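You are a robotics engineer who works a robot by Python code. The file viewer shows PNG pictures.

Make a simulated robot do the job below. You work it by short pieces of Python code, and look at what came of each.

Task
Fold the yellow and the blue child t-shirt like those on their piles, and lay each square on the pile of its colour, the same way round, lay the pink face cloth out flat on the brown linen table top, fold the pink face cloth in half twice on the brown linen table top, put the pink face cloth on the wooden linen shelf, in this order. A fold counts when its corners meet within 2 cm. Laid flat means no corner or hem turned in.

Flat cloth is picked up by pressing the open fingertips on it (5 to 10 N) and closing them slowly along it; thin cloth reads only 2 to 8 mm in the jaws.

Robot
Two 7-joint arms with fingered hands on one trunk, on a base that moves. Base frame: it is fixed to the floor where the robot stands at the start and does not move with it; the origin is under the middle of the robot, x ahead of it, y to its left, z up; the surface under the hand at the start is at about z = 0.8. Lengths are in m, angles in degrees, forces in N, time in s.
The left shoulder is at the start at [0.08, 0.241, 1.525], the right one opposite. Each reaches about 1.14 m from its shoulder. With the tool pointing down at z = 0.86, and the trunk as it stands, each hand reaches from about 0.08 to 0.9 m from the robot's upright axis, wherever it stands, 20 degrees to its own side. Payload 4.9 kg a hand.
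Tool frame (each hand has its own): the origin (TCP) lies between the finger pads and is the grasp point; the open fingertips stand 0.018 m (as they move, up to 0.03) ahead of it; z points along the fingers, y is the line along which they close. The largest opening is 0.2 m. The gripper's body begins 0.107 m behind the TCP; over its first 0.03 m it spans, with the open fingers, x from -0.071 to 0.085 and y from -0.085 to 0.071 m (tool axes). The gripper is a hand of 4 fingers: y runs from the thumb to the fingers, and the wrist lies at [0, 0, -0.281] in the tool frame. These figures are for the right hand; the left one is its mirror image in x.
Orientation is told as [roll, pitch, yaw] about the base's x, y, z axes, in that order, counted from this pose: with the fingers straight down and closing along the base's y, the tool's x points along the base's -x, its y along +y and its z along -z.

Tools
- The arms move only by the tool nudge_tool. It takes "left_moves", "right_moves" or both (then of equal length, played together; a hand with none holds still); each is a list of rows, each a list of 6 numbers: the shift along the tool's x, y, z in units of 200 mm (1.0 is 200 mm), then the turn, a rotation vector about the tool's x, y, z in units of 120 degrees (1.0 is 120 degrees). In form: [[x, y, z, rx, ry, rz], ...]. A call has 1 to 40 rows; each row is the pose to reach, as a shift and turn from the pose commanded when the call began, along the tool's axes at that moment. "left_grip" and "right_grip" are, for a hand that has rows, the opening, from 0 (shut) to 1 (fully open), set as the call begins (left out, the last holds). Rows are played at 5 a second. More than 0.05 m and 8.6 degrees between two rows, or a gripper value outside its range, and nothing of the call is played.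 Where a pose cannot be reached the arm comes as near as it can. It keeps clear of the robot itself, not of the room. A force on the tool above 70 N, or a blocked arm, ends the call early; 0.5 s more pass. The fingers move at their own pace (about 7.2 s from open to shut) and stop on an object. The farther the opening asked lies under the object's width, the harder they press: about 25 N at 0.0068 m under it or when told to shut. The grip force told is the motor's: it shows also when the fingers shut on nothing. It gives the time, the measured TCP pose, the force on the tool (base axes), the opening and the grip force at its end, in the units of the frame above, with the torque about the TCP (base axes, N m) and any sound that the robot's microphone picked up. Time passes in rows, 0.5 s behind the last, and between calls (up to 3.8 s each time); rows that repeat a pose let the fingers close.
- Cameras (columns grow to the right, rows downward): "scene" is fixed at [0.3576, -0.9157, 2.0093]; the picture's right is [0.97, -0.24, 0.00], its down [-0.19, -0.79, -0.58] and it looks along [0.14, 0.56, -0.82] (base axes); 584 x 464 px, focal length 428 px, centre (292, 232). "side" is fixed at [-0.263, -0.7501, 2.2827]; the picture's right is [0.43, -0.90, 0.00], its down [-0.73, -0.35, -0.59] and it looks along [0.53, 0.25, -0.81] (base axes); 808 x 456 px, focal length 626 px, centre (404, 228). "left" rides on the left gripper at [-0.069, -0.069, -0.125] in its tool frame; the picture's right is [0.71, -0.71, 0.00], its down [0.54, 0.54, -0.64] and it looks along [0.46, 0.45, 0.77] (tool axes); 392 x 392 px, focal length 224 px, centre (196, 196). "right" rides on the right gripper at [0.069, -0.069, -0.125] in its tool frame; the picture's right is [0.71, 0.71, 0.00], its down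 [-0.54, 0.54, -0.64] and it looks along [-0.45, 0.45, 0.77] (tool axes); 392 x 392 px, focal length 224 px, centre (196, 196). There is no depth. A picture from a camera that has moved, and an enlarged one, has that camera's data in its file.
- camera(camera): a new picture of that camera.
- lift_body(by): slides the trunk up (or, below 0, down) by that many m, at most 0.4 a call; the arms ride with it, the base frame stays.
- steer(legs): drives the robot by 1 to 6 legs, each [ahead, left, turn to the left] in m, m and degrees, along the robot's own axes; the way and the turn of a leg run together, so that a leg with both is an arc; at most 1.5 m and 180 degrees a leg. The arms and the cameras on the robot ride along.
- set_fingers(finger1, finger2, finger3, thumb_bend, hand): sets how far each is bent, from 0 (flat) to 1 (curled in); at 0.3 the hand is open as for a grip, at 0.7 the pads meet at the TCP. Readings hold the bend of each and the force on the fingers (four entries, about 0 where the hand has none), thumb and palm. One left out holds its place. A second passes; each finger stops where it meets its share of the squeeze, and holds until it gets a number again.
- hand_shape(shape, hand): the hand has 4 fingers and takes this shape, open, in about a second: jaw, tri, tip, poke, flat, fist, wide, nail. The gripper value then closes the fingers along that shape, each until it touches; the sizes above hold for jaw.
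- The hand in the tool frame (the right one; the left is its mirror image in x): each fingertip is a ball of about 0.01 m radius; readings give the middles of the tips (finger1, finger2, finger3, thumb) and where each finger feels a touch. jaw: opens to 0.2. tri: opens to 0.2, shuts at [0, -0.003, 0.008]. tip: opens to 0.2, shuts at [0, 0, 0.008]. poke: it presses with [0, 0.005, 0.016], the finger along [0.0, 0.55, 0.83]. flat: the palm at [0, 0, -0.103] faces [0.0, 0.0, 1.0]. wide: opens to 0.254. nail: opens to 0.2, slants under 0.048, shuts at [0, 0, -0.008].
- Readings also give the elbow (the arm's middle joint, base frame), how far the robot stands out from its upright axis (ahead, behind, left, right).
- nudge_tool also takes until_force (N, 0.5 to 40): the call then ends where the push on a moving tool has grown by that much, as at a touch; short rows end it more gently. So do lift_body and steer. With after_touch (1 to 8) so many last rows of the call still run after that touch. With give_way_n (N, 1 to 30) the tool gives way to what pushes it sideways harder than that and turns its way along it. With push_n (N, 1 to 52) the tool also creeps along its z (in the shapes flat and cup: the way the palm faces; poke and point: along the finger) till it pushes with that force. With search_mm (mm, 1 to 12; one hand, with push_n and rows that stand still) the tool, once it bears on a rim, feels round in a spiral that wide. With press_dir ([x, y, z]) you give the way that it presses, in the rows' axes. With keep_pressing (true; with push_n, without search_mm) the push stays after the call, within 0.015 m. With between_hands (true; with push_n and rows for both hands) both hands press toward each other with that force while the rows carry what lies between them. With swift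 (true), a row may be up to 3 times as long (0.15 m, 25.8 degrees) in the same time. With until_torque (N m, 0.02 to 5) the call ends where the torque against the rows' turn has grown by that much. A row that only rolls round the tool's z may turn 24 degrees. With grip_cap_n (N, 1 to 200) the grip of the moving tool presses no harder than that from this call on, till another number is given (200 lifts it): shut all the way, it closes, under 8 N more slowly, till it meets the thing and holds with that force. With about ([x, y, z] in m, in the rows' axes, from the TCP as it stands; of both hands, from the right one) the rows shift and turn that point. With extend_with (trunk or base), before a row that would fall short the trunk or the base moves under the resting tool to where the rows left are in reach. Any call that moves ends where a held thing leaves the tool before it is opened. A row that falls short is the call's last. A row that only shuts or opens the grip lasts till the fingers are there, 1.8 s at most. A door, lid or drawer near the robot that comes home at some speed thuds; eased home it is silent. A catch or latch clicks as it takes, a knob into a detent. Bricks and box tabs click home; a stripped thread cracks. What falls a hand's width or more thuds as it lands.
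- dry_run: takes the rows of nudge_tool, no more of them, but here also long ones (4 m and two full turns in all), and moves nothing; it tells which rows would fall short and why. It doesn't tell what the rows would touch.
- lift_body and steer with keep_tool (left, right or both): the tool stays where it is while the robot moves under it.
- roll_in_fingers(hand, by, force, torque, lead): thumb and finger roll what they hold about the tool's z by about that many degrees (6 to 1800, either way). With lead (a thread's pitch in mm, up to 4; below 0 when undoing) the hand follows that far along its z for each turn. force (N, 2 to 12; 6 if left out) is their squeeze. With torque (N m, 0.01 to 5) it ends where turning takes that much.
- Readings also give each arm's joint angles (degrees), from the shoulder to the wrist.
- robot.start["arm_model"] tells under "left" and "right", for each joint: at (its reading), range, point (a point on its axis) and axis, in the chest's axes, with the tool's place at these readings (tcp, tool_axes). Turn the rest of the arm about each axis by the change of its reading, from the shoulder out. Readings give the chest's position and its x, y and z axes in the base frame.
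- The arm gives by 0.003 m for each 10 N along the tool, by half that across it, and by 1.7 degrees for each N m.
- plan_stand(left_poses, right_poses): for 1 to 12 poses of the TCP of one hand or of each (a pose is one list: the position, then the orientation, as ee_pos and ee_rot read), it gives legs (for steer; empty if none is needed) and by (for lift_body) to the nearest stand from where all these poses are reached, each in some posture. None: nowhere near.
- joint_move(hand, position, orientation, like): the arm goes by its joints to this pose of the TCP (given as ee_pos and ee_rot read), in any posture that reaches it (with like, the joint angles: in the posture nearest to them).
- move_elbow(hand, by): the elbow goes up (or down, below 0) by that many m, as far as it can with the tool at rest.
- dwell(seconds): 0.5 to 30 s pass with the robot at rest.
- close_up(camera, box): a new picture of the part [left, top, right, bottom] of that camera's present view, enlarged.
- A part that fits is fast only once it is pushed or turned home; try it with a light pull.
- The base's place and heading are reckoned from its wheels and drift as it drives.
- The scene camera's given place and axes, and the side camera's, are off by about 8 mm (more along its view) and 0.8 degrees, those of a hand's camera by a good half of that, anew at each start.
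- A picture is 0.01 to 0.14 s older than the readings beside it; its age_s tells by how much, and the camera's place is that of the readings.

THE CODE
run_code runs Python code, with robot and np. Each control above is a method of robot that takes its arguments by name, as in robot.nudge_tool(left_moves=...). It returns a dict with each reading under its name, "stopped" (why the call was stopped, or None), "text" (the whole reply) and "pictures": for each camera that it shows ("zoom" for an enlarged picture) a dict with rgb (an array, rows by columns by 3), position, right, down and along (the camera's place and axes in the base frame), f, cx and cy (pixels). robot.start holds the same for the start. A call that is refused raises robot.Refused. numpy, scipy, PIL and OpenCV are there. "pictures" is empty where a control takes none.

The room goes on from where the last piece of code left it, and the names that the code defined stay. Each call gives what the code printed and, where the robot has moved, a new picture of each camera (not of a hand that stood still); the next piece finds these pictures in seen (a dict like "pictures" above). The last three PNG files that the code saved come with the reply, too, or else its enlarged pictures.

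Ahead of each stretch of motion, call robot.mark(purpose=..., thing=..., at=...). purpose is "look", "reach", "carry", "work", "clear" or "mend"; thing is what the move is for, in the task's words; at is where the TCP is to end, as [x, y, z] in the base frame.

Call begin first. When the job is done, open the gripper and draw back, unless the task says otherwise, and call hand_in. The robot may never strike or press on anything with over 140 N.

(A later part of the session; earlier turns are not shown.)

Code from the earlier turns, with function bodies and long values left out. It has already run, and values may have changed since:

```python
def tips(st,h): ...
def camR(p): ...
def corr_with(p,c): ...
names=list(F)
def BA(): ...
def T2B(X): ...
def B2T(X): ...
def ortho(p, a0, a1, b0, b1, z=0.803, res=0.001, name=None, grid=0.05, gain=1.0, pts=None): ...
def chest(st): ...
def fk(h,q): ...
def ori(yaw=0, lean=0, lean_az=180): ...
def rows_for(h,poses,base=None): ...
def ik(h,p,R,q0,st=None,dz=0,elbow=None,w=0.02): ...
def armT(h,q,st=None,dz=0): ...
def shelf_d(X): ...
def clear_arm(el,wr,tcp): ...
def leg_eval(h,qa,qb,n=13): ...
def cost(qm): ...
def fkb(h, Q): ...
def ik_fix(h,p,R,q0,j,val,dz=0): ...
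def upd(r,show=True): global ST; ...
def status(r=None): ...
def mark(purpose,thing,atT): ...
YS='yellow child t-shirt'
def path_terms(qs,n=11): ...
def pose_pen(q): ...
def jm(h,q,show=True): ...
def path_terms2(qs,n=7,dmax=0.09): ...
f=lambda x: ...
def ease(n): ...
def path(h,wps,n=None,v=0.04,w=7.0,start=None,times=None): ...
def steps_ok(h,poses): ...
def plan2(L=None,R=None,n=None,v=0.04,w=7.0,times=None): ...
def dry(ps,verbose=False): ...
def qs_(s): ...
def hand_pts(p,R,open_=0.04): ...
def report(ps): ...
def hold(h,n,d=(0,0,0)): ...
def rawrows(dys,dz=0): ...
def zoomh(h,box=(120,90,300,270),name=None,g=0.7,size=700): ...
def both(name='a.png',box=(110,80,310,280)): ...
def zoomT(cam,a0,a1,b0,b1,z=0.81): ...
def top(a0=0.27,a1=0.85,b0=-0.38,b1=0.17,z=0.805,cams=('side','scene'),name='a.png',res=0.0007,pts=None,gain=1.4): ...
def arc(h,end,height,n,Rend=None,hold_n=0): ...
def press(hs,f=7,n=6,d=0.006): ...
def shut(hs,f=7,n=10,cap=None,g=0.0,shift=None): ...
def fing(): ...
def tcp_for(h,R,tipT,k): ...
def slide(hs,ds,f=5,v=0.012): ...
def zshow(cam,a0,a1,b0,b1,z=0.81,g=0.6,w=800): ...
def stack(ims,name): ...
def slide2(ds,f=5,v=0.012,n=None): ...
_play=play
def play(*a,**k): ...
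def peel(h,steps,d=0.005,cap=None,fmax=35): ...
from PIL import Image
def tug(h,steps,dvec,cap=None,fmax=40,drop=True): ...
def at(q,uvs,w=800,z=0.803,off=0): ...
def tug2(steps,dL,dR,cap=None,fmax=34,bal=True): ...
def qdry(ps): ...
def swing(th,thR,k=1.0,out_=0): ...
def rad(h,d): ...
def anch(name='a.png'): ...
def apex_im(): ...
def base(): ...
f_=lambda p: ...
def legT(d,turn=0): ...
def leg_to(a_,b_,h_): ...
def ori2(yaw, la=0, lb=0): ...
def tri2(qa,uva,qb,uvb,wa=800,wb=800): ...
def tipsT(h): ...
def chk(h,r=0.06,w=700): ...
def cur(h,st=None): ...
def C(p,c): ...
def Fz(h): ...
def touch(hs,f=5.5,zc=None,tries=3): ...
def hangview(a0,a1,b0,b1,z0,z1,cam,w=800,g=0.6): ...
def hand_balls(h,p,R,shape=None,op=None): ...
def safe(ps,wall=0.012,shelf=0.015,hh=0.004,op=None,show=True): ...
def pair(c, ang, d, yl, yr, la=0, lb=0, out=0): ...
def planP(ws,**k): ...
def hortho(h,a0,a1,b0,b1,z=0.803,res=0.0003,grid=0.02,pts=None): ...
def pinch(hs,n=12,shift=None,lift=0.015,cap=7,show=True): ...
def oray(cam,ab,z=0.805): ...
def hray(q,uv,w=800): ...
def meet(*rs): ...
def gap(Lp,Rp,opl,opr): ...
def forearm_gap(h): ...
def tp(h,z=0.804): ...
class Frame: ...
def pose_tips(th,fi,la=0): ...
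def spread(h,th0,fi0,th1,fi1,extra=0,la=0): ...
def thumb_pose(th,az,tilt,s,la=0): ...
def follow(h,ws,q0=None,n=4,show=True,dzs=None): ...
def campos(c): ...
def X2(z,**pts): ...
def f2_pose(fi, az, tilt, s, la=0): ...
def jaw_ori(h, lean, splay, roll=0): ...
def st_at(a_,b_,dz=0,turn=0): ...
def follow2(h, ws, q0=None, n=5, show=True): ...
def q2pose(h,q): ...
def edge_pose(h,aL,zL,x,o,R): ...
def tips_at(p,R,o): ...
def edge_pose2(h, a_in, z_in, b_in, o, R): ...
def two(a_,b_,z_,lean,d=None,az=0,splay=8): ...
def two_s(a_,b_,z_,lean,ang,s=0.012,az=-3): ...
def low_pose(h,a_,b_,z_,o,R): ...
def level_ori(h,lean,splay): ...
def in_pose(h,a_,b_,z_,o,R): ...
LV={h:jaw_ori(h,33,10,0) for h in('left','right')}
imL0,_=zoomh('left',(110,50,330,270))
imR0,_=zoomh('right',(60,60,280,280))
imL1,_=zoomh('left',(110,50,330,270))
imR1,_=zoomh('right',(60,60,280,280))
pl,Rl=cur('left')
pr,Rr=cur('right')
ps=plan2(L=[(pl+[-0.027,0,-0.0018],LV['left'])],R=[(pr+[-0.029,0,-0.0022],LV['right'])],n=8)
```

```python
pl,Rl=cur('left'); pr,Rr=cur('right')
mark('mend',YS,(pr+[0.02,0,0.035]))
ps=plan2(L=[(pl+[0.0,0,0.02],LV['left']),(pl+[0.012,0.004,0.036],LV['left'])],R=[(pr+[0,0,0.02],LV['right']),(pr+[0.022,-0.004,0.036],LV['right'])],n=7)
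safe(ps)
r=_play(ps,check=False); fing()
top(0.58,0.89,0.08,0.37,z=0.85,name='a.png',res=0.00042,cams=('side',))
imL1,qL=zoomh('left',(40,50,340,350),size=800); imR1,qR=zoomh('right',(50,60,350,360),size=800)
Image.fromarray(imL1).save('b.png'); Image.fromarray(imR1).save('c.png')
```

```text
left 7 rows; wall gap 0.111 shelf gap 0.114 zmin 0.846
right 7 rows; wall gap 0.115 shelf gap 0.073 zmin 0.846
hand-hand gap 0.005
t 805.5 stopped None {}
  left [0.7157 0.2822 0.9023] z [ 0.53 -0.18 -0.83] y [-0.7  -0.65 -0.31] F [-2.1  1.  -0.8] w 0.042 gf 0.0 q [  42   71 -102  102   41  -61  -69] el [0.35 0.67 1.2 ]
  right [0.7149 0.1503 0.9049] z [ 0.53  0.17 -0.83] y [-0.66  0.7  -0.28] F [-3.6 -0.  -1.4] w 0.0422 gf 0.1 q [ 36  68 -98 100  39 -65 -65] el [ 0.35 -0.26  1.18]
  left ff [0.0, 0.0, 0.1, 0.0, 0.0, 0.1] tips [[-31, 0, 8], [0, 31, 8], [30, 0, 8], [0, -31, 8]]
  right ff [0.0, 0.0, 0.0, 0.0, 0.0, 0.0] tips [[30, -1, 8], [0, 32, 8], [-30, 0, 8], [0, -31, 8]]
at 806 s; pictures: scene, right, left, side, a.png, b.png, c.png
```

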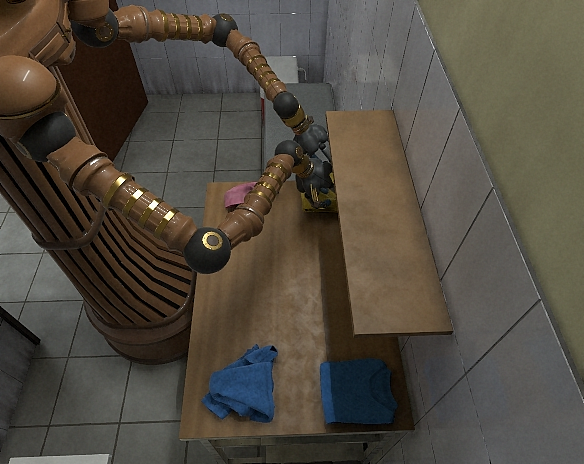

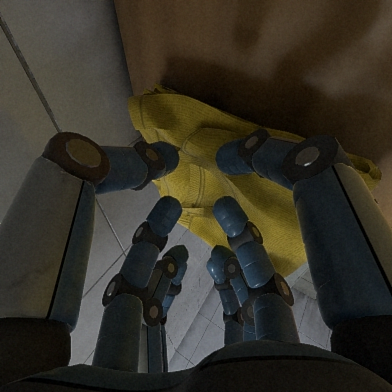

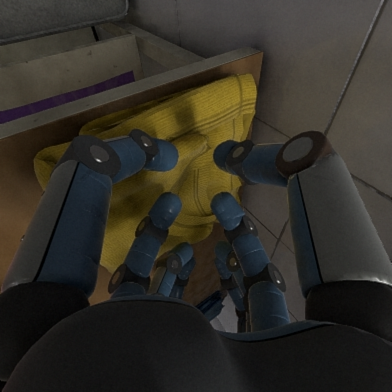

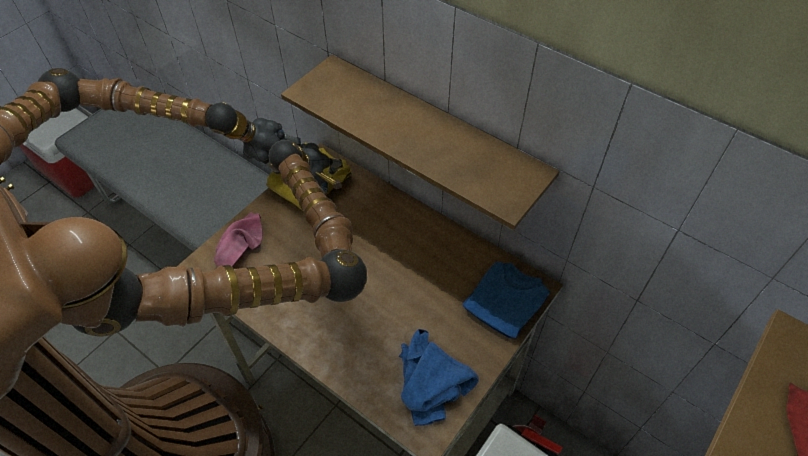

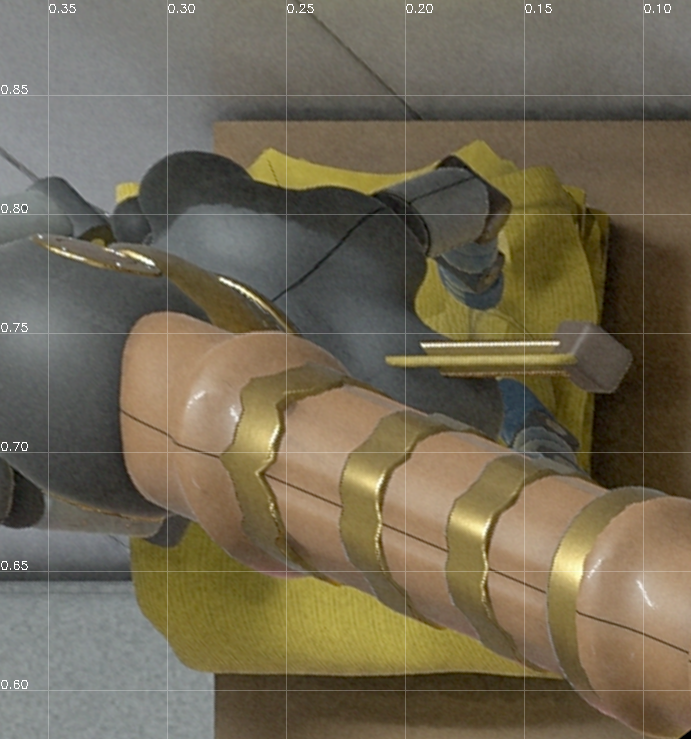

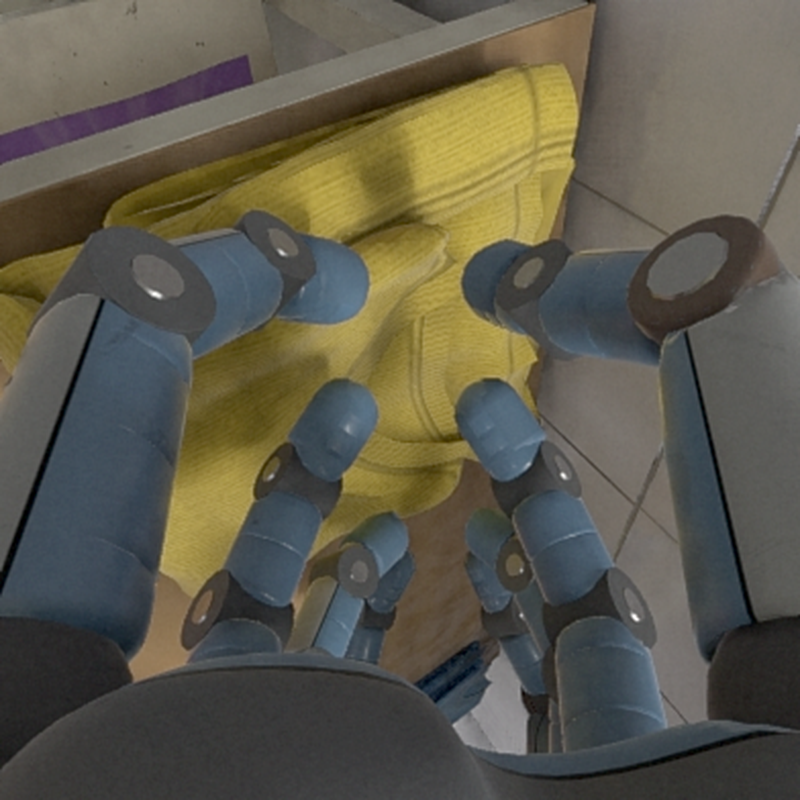

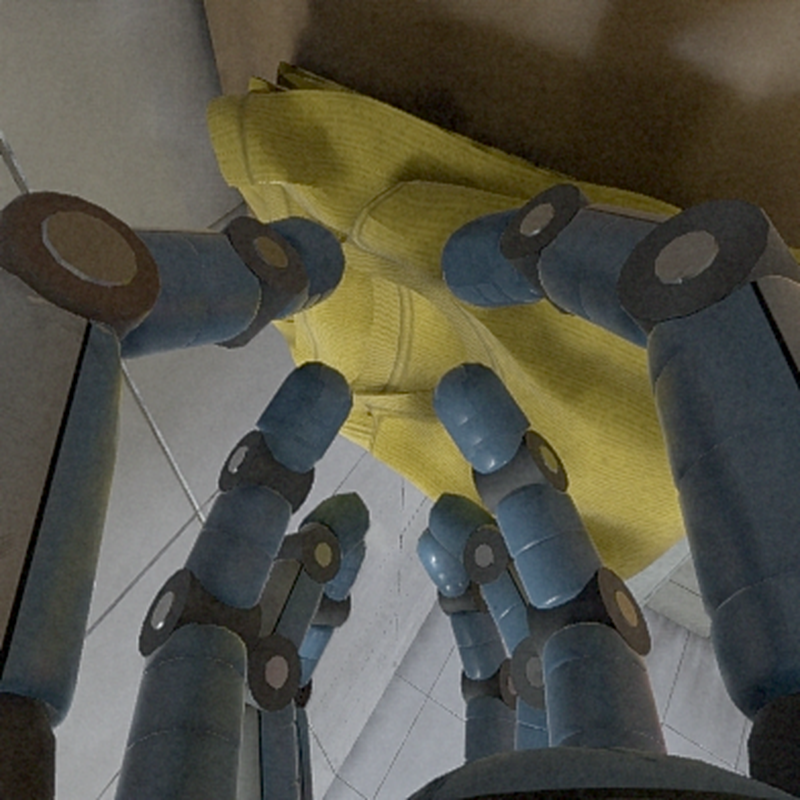

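```python
qLc=C(qL,'left'); qRc=C(qR,'right')
for z in (0.85,0.86,0.87):
    print(z); print(' L',np.round(at(qLc,[(443,232),(400,228),(350,250),(565,68),(570,160),(455,480),(470,450),(418,320),(440,435)],800,z),3).tolist())
    print(' R',np.round(at(qRc,[(400,185),(360,225),(460,195),(212,100),(240,190),(350,420),(350,395),(402,290),(388,390),(340,240)],800,z),3).tolist())
print(tipsT('left').round(3)); print(tipsT('right').round(3))
a_=hortho('left',0.66,0.86,0.12,0.34,z=0.858,res=0.0003); b_=hortho('right',0.66,0.86,0.10,0.32,z=0.858,res=0.0003)
Image.fromarray(np.hstack([a_,b_])).save('a.png')
im,q=zoomh('left',(170,90,270,260),'b.png',size=600)
im,q=zoomh('right',(140,100,260,260),'c.png',size=700)
```

```text
0.85
 L [[0.76, 0.28, 0.85], [0.743, 0.289, 0.85], [0.724, 0.289, 0.85], [0.81, 0.321, 0.85], [0.818, 0.286, 0.85], [0.761, 0.112, 0.85], [0.772, 0.133, 0.85], [0.747, 0.245, 0.85], [0.753, 0.163, 0.85]]
 R [[0.748, 0.141, 0.85], [0.764, 0.163, 0.85], [0.727, 0.137, 0.85], [0.827, 0.134, 0.85], [0.823, 0.17, 0.85], [0.777, 0.294, 0.85], [0.776, 0.271, 0.85], [0.746, 0.186, 0.85], [0.753, 0.251, 0.85], [0.774, 0.174, 0.85]]
0.86
 L [[0.754, 0.289, 0.86], [0.738, 0.297, 0.86], [0.72, 0.297, 0.86], [0.8, 0.327, 0.86], [0.808, 0.294, 0.86], [0.754, 0.132, 0.86], [0.764, 0.152, 0.86], [0.741, 0.256, 0.86], [0.747, 0.179, 0.86]]
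 R [[0.742, 0.134, 0.86], [0.757, 0.154, 0.86], [0.722, 0.13, 0.86], [0.815, 0.127, 0.86], [0.811, 0.16, 0.86], [0.769, 0.276, 0.86], [0.768, 0.254, 0.86], [0.74, 0.175, 0.86], [0.746, 0.236, 0.86], [0.766, 0.164, 0.86]]
0.87
 L [[0.747, 0.297, 0.87], [0.732, 0.305, 0.87], [0.716, 0.305, 0.87], [0.79, 0.332, 0.87], [0.797, 0.302, 0.87], [0.748, 0.152, 0.87], [0.757, 0.17, 0.87], [0.735, 0.267, 0.87], [0.741, 0.196, 0.87]]
 R [[0.736, 0.126, 0.87], [0.75, 0.145, 0.87], [0.717, 0.123, 0.87], [0.803, 0.12, 0.87], [0.8, 0.15, 0.87], [0.761, 0.257, 0.87], [0.76, 0.238, 0.87], [0.734, 0.164, 0.87], [0.74, 0.22, 0.87], [0.758, 0.154, 0.87]]
[[0.705 0.304 0.882]
 [0.698 0.261 0.887]
 [0.734 0.258 0.91 ]
 [0.742 0.3   0.905]]
[[0.704 0.13  0.884]
 [0.698 0.173 0.889]
 [0.735 0.172 0.913]
 [0.74  0.13  0.907]]
at 806 s; pictures: a.png, b.png, c.png
```

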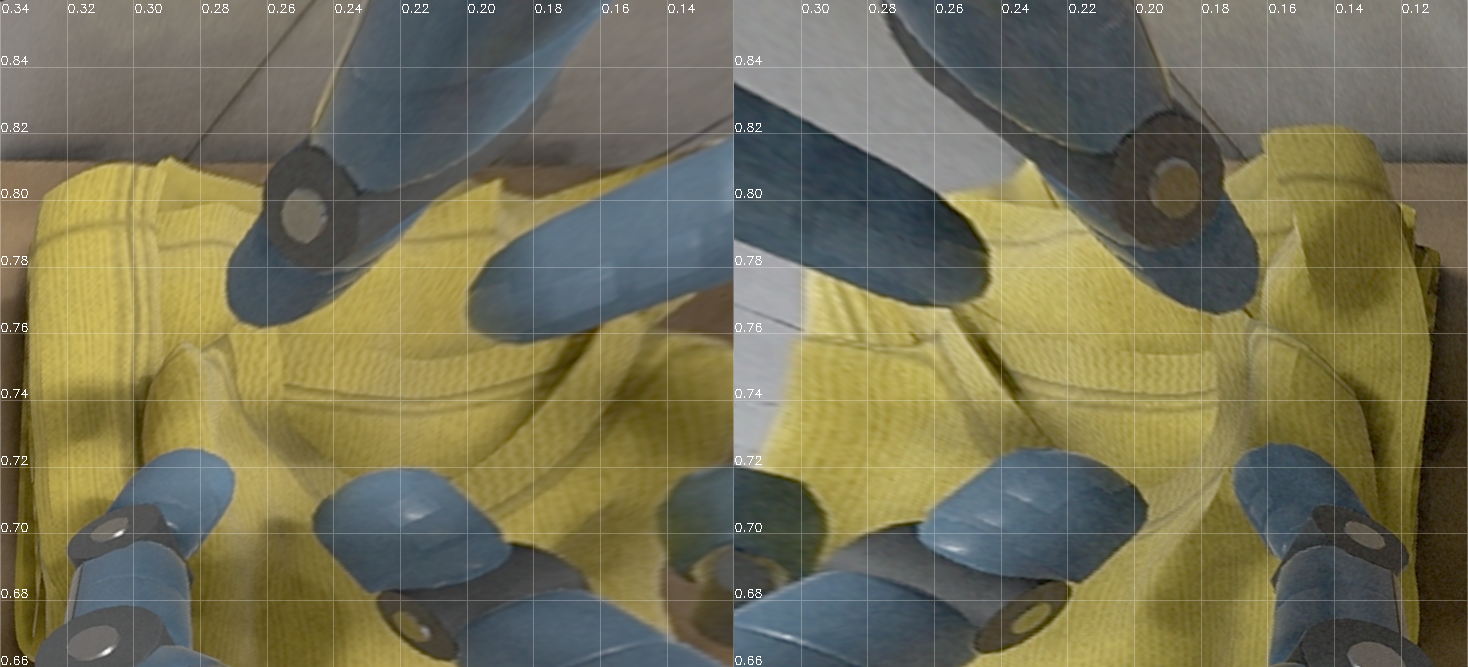

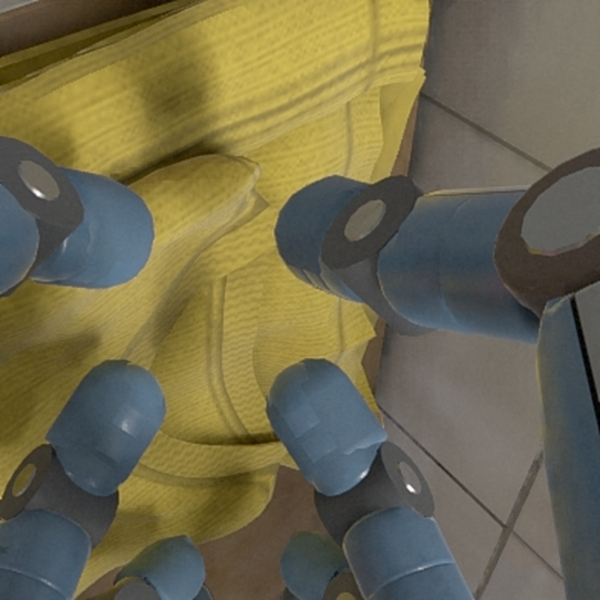

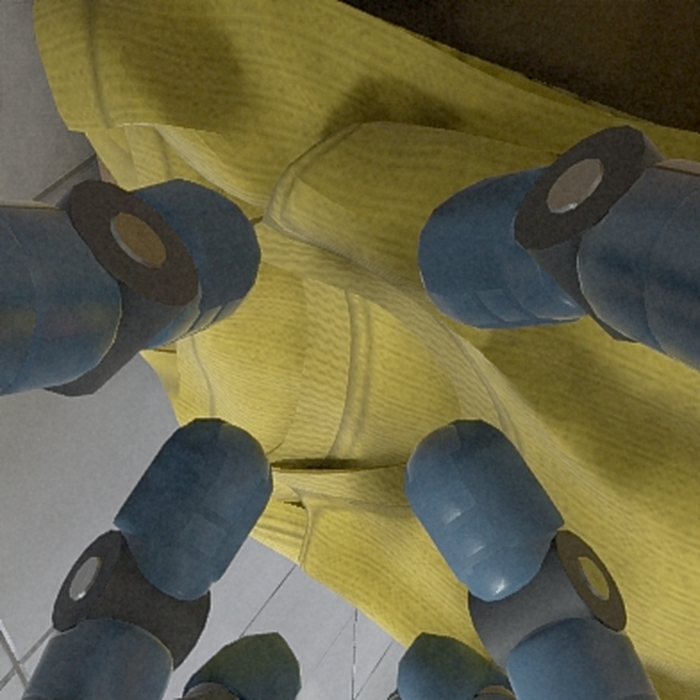

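```python
for lean,splay,rl in((33,8,-12),(36,8,-14),(36,5,-12),(33,5,-10)):
    RL=jaw_ori('left',lean,splay,rl); RR=jaw_ori('right',lean,splay,rl)
    L0=in_pose('left',0.795,0.300,0.851,0.042,RL); L1=in_pose('left',0.795,0.274,0.851,0.042,RL)
    R0=in_pose('right',0.798,0.150,0.851,0.042,RR); R1=in_pose('right',0.798,0.172,0.851,0.042,RR)
    print(lean,splay,rl); print(tips_at(*L1,0.042).round(3).tolist()); print(tips_at(*R1,0.042).round(3).tolist())
    try: safe({'left':[L0,L1],'right':[R0,R1]},wall=0,shelf=0,hh=-1)
    except AssertionError: print('x')
    P,r_=hand_balls('left',*L1); i=np.argsort(P[:,2]-r_)[:8]; print(np.c_[P[i],P[i,2]-r_[i]].round(3).tolist())
```

```text
33 8 -12
[[0.832, 0.283, 0.873], [0.795, 0.274, 0.851], [0.791, 0.316, 0.841], [0.827, 0.325, 0.863]]
[[0.794, 0.13, 0.841], [0.798, 0.172, 0.851], [0.835, 0.163, 0.873], [0.83, 0.121, 0.863]]
left 2 rows; wall gap 0.023 shelf gap 0.105 zmin 0.831
right 2 rows; wall gap 0.020 shelf gap 0.039 zmin 0.831
hand-hand gap 0.015
[[0.791, 0.316, 0.841, 0.831], [0.764, 0.332, 0.845, 0.832], [0.795, 0.274, 0.851, 0.841], [0.733, 0.348, 0.862, 0.848], [0.772, 0.257, 0.863, 0.85], [0.827, 0.325, 0.863, 0.853], [0.832, 0.283, 0.873, 0.863], [0.829, 0.348, 0.885, 0.872]]
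36 8 -14
[[0.83, 0.285, 0.875], [0.795, 0.274, 0.851], [0.79, 0.316, 0.84], [0.825, 0.327, 0.864]]
[[0.793, 0.13, 0.84], [0.798, 0.172, 0.851], [0.833, 0.161, 0.875], [0.828, 0.119, 0.864]]
left 2 rows; wall gap 0.026 shelf gap 0.113 zmin 0.829
right 2 rows; wall gap 0.023 shelf gap 0.051 zmin 0.829
hand-hand gap 0.013
[[0.762, 0.331, 0.842, 0.829], [0.79, 0.316, 0.84, 0.83], [0.795, 0.274, 0.851, 0.841], [0.73, 0.346, 0.857, 0.843], [0.772, 0.256, 0.862, 0.849], [0.825, 0.327, 0.864, 0.854], [0.83, 0.285, 0.875, 0.865], [0.743, 0.244, 0.884, 0.87]]
36 5 -12
[[0.83, 0.283, 0.876], [0.795, 0.274, 0.851], [0.79, 0.317, 0.843], [0.825, 0.326, 0.867]]
[[0.793, 0.129, 0.843], [0.798, 0.172, 0.851], [0.833, 0.163, 0.876], [0.828, 0.12, 0.867]]
left 2 rows; wall gap 0.026 shelf gap 0.100 zmin 0.833
right 2 rows; wall gap 0.023 shelf gap 0.048 zmin 0.833
hand-hand gap 0.009
[[0.79, 0.317, 0.843, 0.833], [0.762, 0.332, 0.846, 0.833], [0.795, 0.274, 0.851, 0.841], [0.73, 0.345, 0.862, 0.848], [0.772, 0.256, 0.861, 0.848], [0.825, 0.326, 0.867, 0.857], [0.83, 0.283, 0.876, 0.866], [0.742, 0.241, 0.882, 0.868]]
33 5 -10
[[0.832, 0.282, 0.874], [0.795, 0.274, 0.851], [0.791, 0.317, 0.844], [0.827, 0.325, 0.867]]
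[[0.794, 0.129, 0.844], [0.798, 0.172, 0.851], [0.835, 0.164, 0.874], [0.83, 0.121, 0.867]]
left 2 rows; wall gap 0.023 shelf gap 0.091 zmin 0.834
right 2 rows; wall gap 0.020 shelf gap 0.036 zmin 0.834
hand-hand gap 0.011
[[0.791, 0.317, 0.844, 0.834], [0.764, 0.333, 0.849, 0.836], [0.795, 0.274, 0.851, 0.841], [0.772, 0.256, 0.862, 0.849], [0.733, 0.347, 0.866, 0.852], [0.827, 0.325, 0.867, 0.857], [0.832, 0.282, 0.874, 0.864], [0.743, 0.242, 0.884, 0.87]]
at 806 s; pictures: none, as the robot has not moved
```

```python
for rl in (6,10,14):
    RL=jaw_ori('left',34,7,rl); L1=in_pose('left',0.795,0.274,0.851,0.042,RL); print(rl,tips_at(*L1,0.042).round(3).tolist())
RL=jaw_ori('left',34,7,10); RR=jaw_ori('right',34,7,10)
Lh=in_pose('left',0.788,0.301,0.879,0.042,RL); Rh=in_pose('right',0.79,0.149,0.882,0.042,RR)
L0=in_pose('left',0.795,0.301,0.852,0.042,RL); R0=in_pose('right',0.799,0.149,0.852,0.042,RR)
L1=in_pose('left',0.795,0.274,0.851,0.042,RL); R1=in_pose('right',0.799,0.172,0.851,0.042,RR)
safe({'left':[L0,L1],'right':[R0,R1]})
ps=plan2(L=[Lh,L0],R=[Rh,R0],v=0.025)
safe(ps); dry(ps)
```

```text
6 [[0.831, 0.269, 0.876], [0.795, 0.274, 0.851], [0.802, 0.317, 0.849], [0.838, 0.313, 0.874]]
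10 [[0.83, 0.266, 0.876], [0.795, 0.274, 0.851], [0.804, 0.317, 0.851], [0.84, 0.309, 0.876]]
14 [[0.83, 0.263, 0.876], [0.795, 0.274, 0.851], [0.807, 0.316, 0.853], [0.841, 0.306, 0.877]]
left 2 rows; wall gap 0.014 shelf gap 0.092 zmin 0.841
right 2 rows; wall gap 0.010 shelf gap 0.033 zmin 0.841
Traceback (most recent call last):
  File "code320", line 7, in <module>
    safe({'left':[L0,L1],'right':[R0,R1]})
    ~~~~^^^^^^^^^^^^^^^^^^^^^^^^^^^^^^^^^^
  File "code131", line 19, in safe
    assert w>wall and s>shelf
           ^^^^^^^^^^^^^^^^^^
AssertionError
at 806 s; pictures: none, as the robot has not moved
```

```python
print(at(qLc,[(594,5),(575,150)],800,0.800).round(4), at(qRc,[(207,20),(218,95)],800,0.800).round(4))
RL=jaw_ori('left',37,7,10); RR=jaw_ori('right',37,7,10)
Lh=in_pose('left',0.785,0.301,0.880,0.042,RL); Rh=in_pose('right',0.788,0.149,0.883,0.042,RR)
L0=in_pose('left',0.794,0.301,0.852,0.042,RL); R0=in_pose('right',0.797,0.149,0.852,0.042,RR)
L1=in_pose('left',0.794,0.274,0.851,0.042,RL); R1=in_pose('right',0.797,0.172,0.851,0.042,RR)
safe({'left':[L0,L1],'right':[R0,R1]})
ps=plan2(L=[Lh,L0],R=[Rh,R0],v=0.025)
safe(ps); dry(ps)
P,r_=hand_balls('left',*L1); i=np.argsort(P[:,2]-r_)[:8]; print(np.c_[P[i],P[i,2]-r_[i]].round(3).tolist())
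```

```text
[[0.8729 0.3136 0.8   ]
 [0.8738 0.2498 0.8   ]] [[0.8766 0.1326 0.8   ]
 [0.8803 0.166  0.8   ]]
left 2 rows; wall gap 0.018 shelf gap 0.099 zmin 0.841
right 2 rows; wall gap 0.015 shelf gap 0.045 zmin 0.841
hand-hand gap -0.000
Traceback (most recent call last):
  File "code321", line 6, in <module>
    safe({'left':[L0,L1],'right':[R0,R1]})
    ~~~~^^^^^^^^^^^^^^^^^^^^^^^^^^^^^^^^^^
  File "code131", line 26, in safe
    assert d>hh
           ^^^^
AssertionError
at 806 s; pictures: none, as the robot has not moved
```

```python
RL=jaw_ori('left',37,10.5,13); RR=jaw_ori('right',37,10.5,13)
Lh=in_pose('left',0.785,0.301,0.880,0.042,RL); Rh=in_pose('right',0.788,0.149,0.883,0.042,RR)
L0=in_pose('left',0.794,0.301,0.852,0.042,RL); R0=in_pose('right',0.798,0.149,0.852,0.042,RR)
L1=in_pose('left',0.794,0.274,0.851,0.042,RL); R1=in_pose('right',0.798,0.172,0.851,0.042,RR)
print(tips_at(*L1,0.042).round(3).tolist())
safe({'left':[L0,L1],'right':[R0,R1]})
ps=plan2(L=[Lh,L0],R=[Rh,R0],v=0.025)
safe(ps); dry(ps)
mark('work',YS,R1[0])
r=_play(ps,check=False)
print(tipsT('left').round(3)); print(tipsT('right').round(3))
imL0,qL=zoomh('left',(100,90,300,290)); imR0,qR=zoomh('right',(90,90,290,290))
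Image.fromarray(np.hstack([imL0,imR0])).save('b.png')
```

```text
[[0.827, 0.264, 0.878], [0.794, 0.274, 0.851], [0.807, 0.316, 0.851], [0.84, 0.306, 0.878]]
left 2 rows; wall gap 0.014 shelf gap 0.113 zmin 0.841
right 2 rows; wall gap 0.010 shelf gap 0.046 zmin 0.841
Traceback (most recent call last):
  File "code322", line 6, in <module>
    safe({'left':[L0,L1],'right':[R0,R1]})
    ~~~~^^^^^^^^^^^^^^^^^^^^^^^^^^^^^^^^^^
  File "code131", line 19, in safe
    assert w>wall and s>shelf
           ^^^^^^^^^^^^^^^^^^
AssertionError
at 806 s; pictures: none, as the robot has not moved
```

```python
R0=in_pose('right',0.797,0.149,0.852,0.042,RR); R1=in_pose('right',0.797,0.172,0.851,0.042,RR)
safe({'left':[L0,L1],'right':[R0,R1]},wall=0.008,hh=0.002)
ps=plan2(L=[Lh,L0],R=[Rh,R0],v=0.025)
safe(ps,wall=0.008,hh=0.002); dry(ps)
mark('work',YS,R1[0])
r=_play(ps,check=False)
print(tipsT('left').round(3)); print(tipsT('right').round(3))
imL0,qL=zoomh('left',(100,90,300,290)); imR0,qR=zoomh('right',(90,90,290,290))
Image.fromarray(np.hstack([imL0,imR0])).save('b.png')
```

```text
left 2 rows; wall gap 0.014 shelf gap 0.113 zmin 0.841
right 2 rows; wall gap 0.011 shelf gap 0.046 zmin 0.841
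hand-hand gap -0.000
Traceback (most recent call last):
  File "code323", line 2, in <module>
    safe({'left':[L0,L1],'right':[R0,R1]},wall=0.008,hh=0.002)
    ~~~~^^^^^^^^^^^^^^^^^^^^^^^^^^^^^^^^^^^^^^^^^^^^^^^^^^^^^^
  File "code131", line 26, in safe
    assert d>hh
           ^^^^
AssertionError
at 806 s; pictures: none, as the robot has not moved
```

```python
RL=jaw_ori('left',37,10.5,7); RR=jaw_ori('right',37,10.5,7)
Lh=in_pose('left',0.785,0.301,0.880,0.042,RL); Rh=in_pose('right',0.788,0.149,0.883,0.042,RR)
L0=in_pose('left',0.794,0.301,0.852,0.042,RL); R0=in_pose('right',0.798,0.149,0.852,0.042,RR)
L1=in_pose('left',0.794,0.275,0.851,0.042,RL); R1=in_pose('right',0.798,0.171,0.851,0.042,RR)
print(tips_at(*L1,0.042).round(3).tolist())
safe({'left':[L0,L1],'right':[R0,R1]},wall=0.008,hh=0.001)
ps=plan2(L=[Lh,L0],R=[Rh,R0],v=0.025)
safe(ps,wall=0.008,hh=0.002); dry(ps)
mark('work',YS,R1[0])
r=_play(ps,check=False)
print(tipsT('left').round(3)); print(tipsT('right').round(3))
imL0,qL=zoomh('left',(100,90,300,290)); imR0,qR=zoomh('right',(90,90,290,290))
Image.fromarray(np.hstack([imL0,imR0])).save('b.png')
```

```text
[[0.828, 0.27, 0.878], [0.794, 0.275, 0.851], [0.803, 0.318, 0.848], [0.837, 0.313, 0.875]]
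left 2 rows; wall gap 0.018 shelf gap 0.117 zmin 0.838
right 2 rows; wall gap 0.014 shelf gap 0.048 zmin 0.838
hand-hand gap 0.016
Traceback (most recent call last):
  File "code33", line 20, in <genexpr>
    if n is None: n=max(len(path(h,x,v=v,w=w,times=times)) for h,x in hs.items())
                            ~~~~^^^^^^^^^^^^^^^^^^^^^^^^^
  File "code33", line 6, in path
    p0,R0_=start if start is not None else cur(h)
                                           ~~~^^^
  File "code121", line 5, in cur
    return B2T(st[h+'_ee_pos'])+OFF,RT.T@Rof(st[h+'_ee_rot'])
                                         ~~~^^^^^^^^^^^^^^^^^
  File "code6", line 3, in Rof
    def Rof(rpy): return Rot.from_euler('xyz',rpy,degrees=True).as_matrix()@R0
                         ~~~~~~~~~~~~~~~~~~~~~~~~~~~~~~~~~~~~~~~~~~~~~~~~~~^~~
ValueError: setting an array element with a sequence. The requested array has an inhomogeneous shape after 2 dimensions. The detected shape was (2, 3) + inhomogeneous part.
at 806 s; pictures: none, as the robot has not moved
```

```python
pR0,pR1,pL0,pL1=R0,R1,L0,L1
R0=np.diag([-1.,1.,-1.])
import types
used=set()
for k_,v_ in list(globals().items()):
    if isinstance(v_,types.FunctionType) and v_.__module__ in (None,'__main__',globals().get('__name__')):
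        def names(co):
            s_=set(co.co_names)
            for c_ in co.co_consts:
                if isinstance(c_,types.CodeType): s_|=names(c_)
            return s_
        for nm in names(v_.__code__):
            if nm in globals() and not isinstance(globals()[nm],(types.FunctionType,types.ModuleType,type)): used.add(nm)
print(sorted(used))
status()
```

```text
['A1', 'AM', 'BASE', 'CAMS', 'CC', 'F', 'LEFTPTS', 'LOG', 'OFF', 'QP', 'R0', 'RT', 'S', 'ST', 'T', 'VO', 'bc', 'c_', 'dsp', 'flat', 'known', 'q0', 'qf', 'r_', 'robot', 'x']
  left [0.7157 0.2822 0.9023] z [ 0.53 -0.18 -0.83] y [-0.7  -0.65 -0.31] F [-2.1  1.  -0.8] w 0.042 gf 0.0 q [  42   71 -102  102   41  -61  -69] el [0.35 0.67 1.2 ]
  right [0.7149 0.1503 0.9049] z [ 0.53  0.17 -0.83] y [-0.66  0.7  -0.28] F [-3.6 -0.  -1.4] w 0.0422 gf 0.1 q [ 36  68 -98 100  39 -65 -65] el [ 0.35 -0.26  1.18]
at 806 s; pictures: none, as the robot has not moved
```

```python
ps=plan2(L=[Lh,pL0],R=[Rh,pR0],v=0.025)
safe(ps,wall=0.008,hh=0.002); dry(ps)
mark('work',YS,pR1[0])
r=_play(ps,check=False)
print(tipsT('left').round(3)); print(tipsT('right').round(3))
imL0,qL=zoomh('left',(100,90,300,290)); imR0,qR=zoomh('right',(90,90,290,290))
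Image.fromarray(np.hstack([imL0,imR0])).save('b.png')
```

```text
left 7 rows; wall gap 0.018 shelf gap 0.119 zmin 0.839
right 7 rows; wall gap 0.014 shelf gap 0.024 zmin 0.839
hand-hand gap 0.024
t 807.4 stopped None {}
  left [0.8097 0.3215 0.8708] z [ 0.59 -0.19 -0.78] y [-0.7  -0.61 -0.38] F [-1.7  0.3  1.7] w 0.042 gf 0.0 q [  38   70 -101   85   42  -48  -80] el [0.36 0.66 1.2 ]
  right [0.8142 0.1294 0.871 ] z [ 0.59  0.19 -0.78] y [-0.7   0.6  -0.38] F [-0.9  0.8  1.6] w 0.0422 gf 0.1 q [ 31  68 -99  82  40 -50 -79] el [ 0.37 -0.23  1.19]
[[0.802 0.344 0.85 ]
 [0.794 0.301 0.853]
 [0.826 0.296 0.879]
 [0.836 0.338 0.876]]
[[0.807 0.107 0.85 ]
 [0.798 0.15  0.854]
 [0.831 0.154 0.88 ]
 [0.841 0.112 0.877]]
at 807 s; pictures: scene, right, left, side, b.png
```

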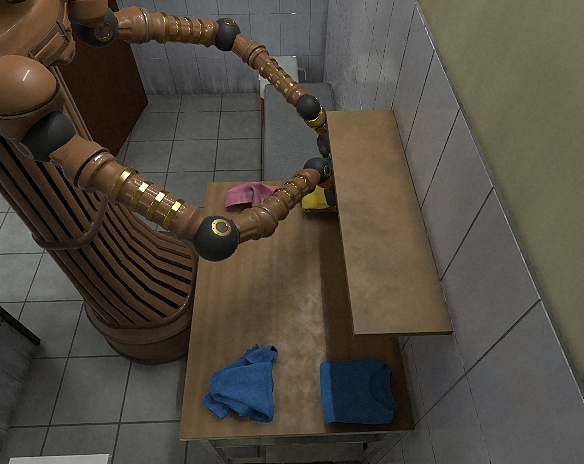

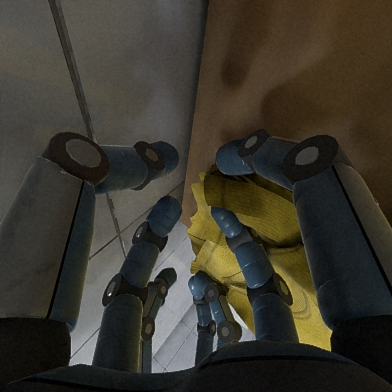

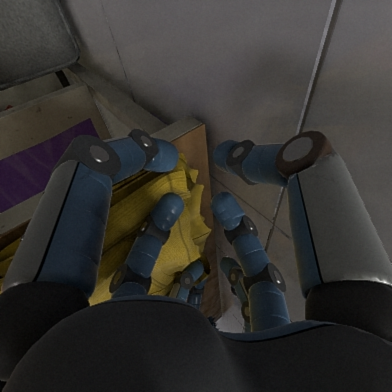

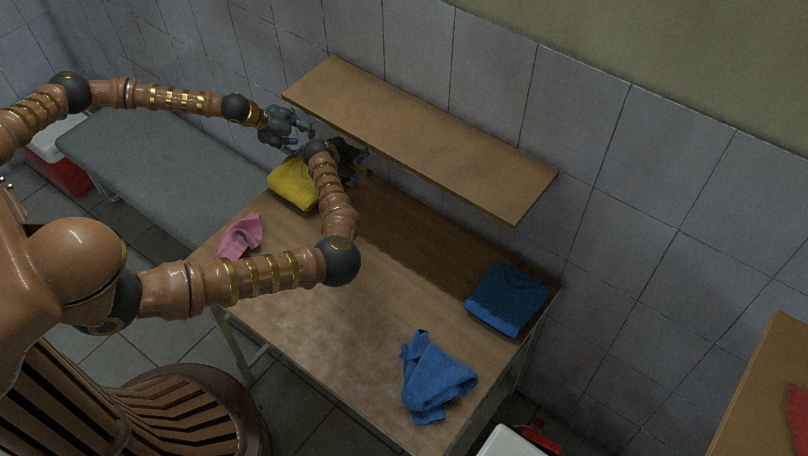

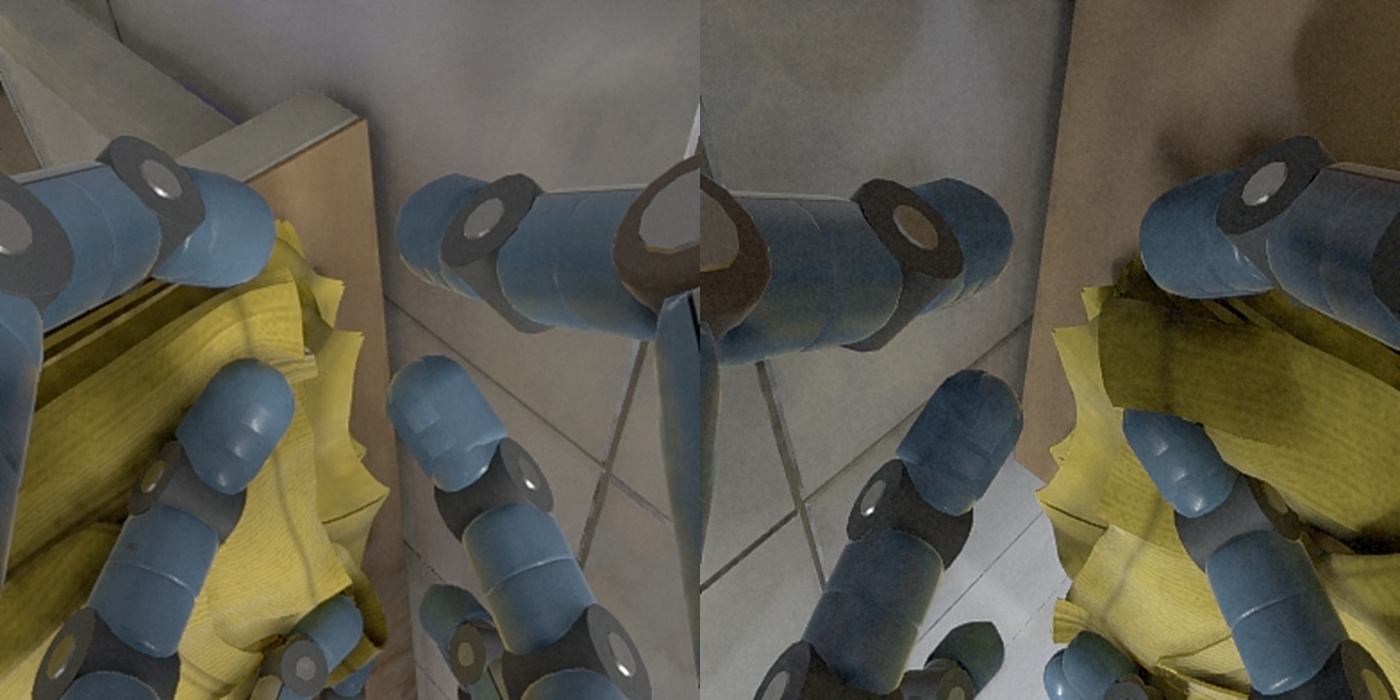

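```python
imL0,qL=zoomh('left',(150,230,230,310)); imR0,qR=zoomh('right',(180,150,290,260))
Image.fromarray(np.hstack([imL0,imR0])).save('b.png')
top(0.58,0.89,0.08,0.37,z=0.85,name='a.png',res=0.00042,cams=('side',))
```

```text
at 808 s; pictures: b.png, a.png
```

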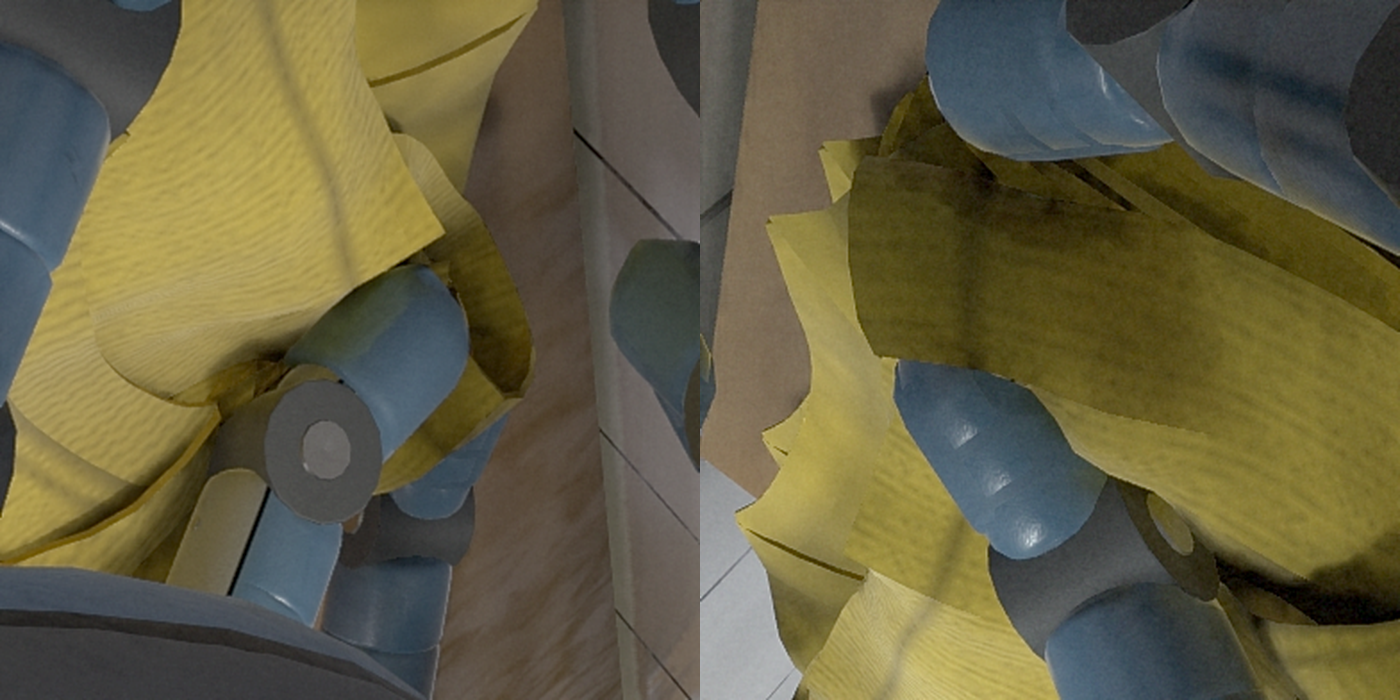

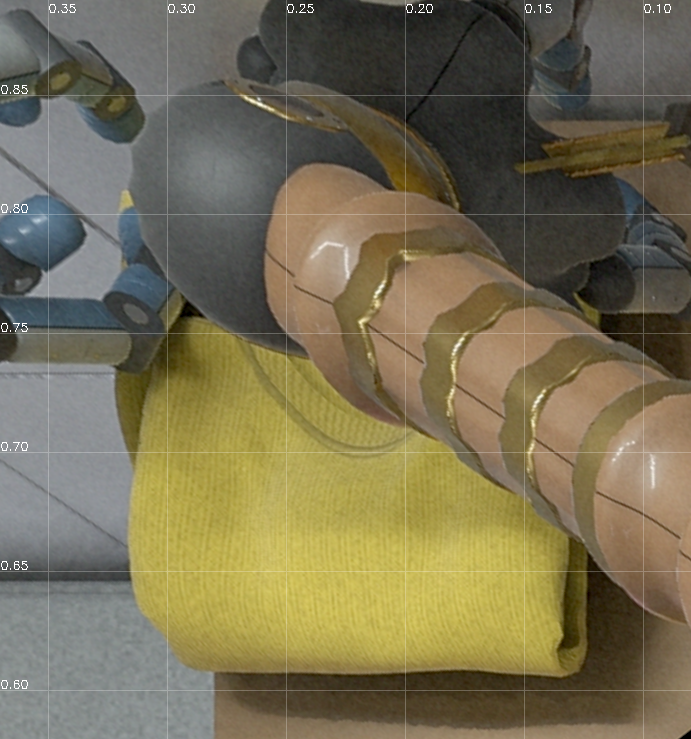

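```python
def out_pose(h,a1,b1,z1,o,Rm):
    Tt=tips_at(np.zeros(3),Rm,o); sg=1 if h=='left' else -1; low=np.argsort(Tt[:,2])[:2]; k=low[np.argmax(sg*Tt[low,1])]
    return np.array([a1,b1,z1])-Tt[k],Rm
RR2=jaw_ori('right',36,10.5,-8)
wR=out_pose('right',0.800,0.120,0.858,0.042,RR2); print(tips_at(*wR,0.042).round(3).tolist())
wL=in_pose('left',0.794,0.274,0.8515,0.042,RL)
ps=plan2(L=[wL],R=[wR],n=7)
safe(ps,wall=0.008,hh=0.001); dry(ps)
r=_play(ps,check=False)
print(tipsT('left').round(3)); print(tipsT('right').round(3))
imL0,qL=zoomh('left',(100,110,300,310)); imR0,qR=zoomh('right',(110,110,310,310))
Image.fromarray(np.hstack([imL0,imR0])).save('b.png')
top(0.58,0.89,0.08,0.37,z=0.85,name='a.png',res=0.00042,cams=('side',))
```

```text
[[0.8, 0.12, 0.858], [0.8, 0.163, 0.868], [0.836, 0.157, 0.893], [0.836, 0.114, 0.883]]
left 7 rows; wall gap 0.018 shelf gap 0.116 zmin 0.838
right 7 rows; wall gap 0.015 shelf gap 0.033 zmin 0.840
hand-hand gap 0.046
t 809.4 stopped None {}
  left [0.8115 0.2951 0.8702] z [ 0.6  -0.18 -0.78] y [-0.69 -0.6  -0.39] F [-0.7  2.6  5.2] w 0.0421 gf 0.0 q [  35   69 -101   84   40  -50  -78] el [0.37 0.64 1.19]
  right [0.8142 0.1366 0.8808] z [ 0.58  0.17 -0.8 ] y [-0.57  0.79 -0.24] F [-1.6 -0.2 -1.9] w 0.042 gf 0.1 q [ 30  66 -93  82  40 -55 -68] el [ 0.37 -0.22  1.17]
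[[0.804 0.318 0.849]
 [0.796 0.276 0.854]
 [0.828 0.27  0.879]
 [0.838 0.312 0.876]]
[[0.802 0.119 0.858]
 [0.801 0.162 0.867]
 [0.836 0.156 0.891]
 [0.837 0.114 0.882]]
at 809 s; pictures: scene, right, left, side, b.png, a.png
```

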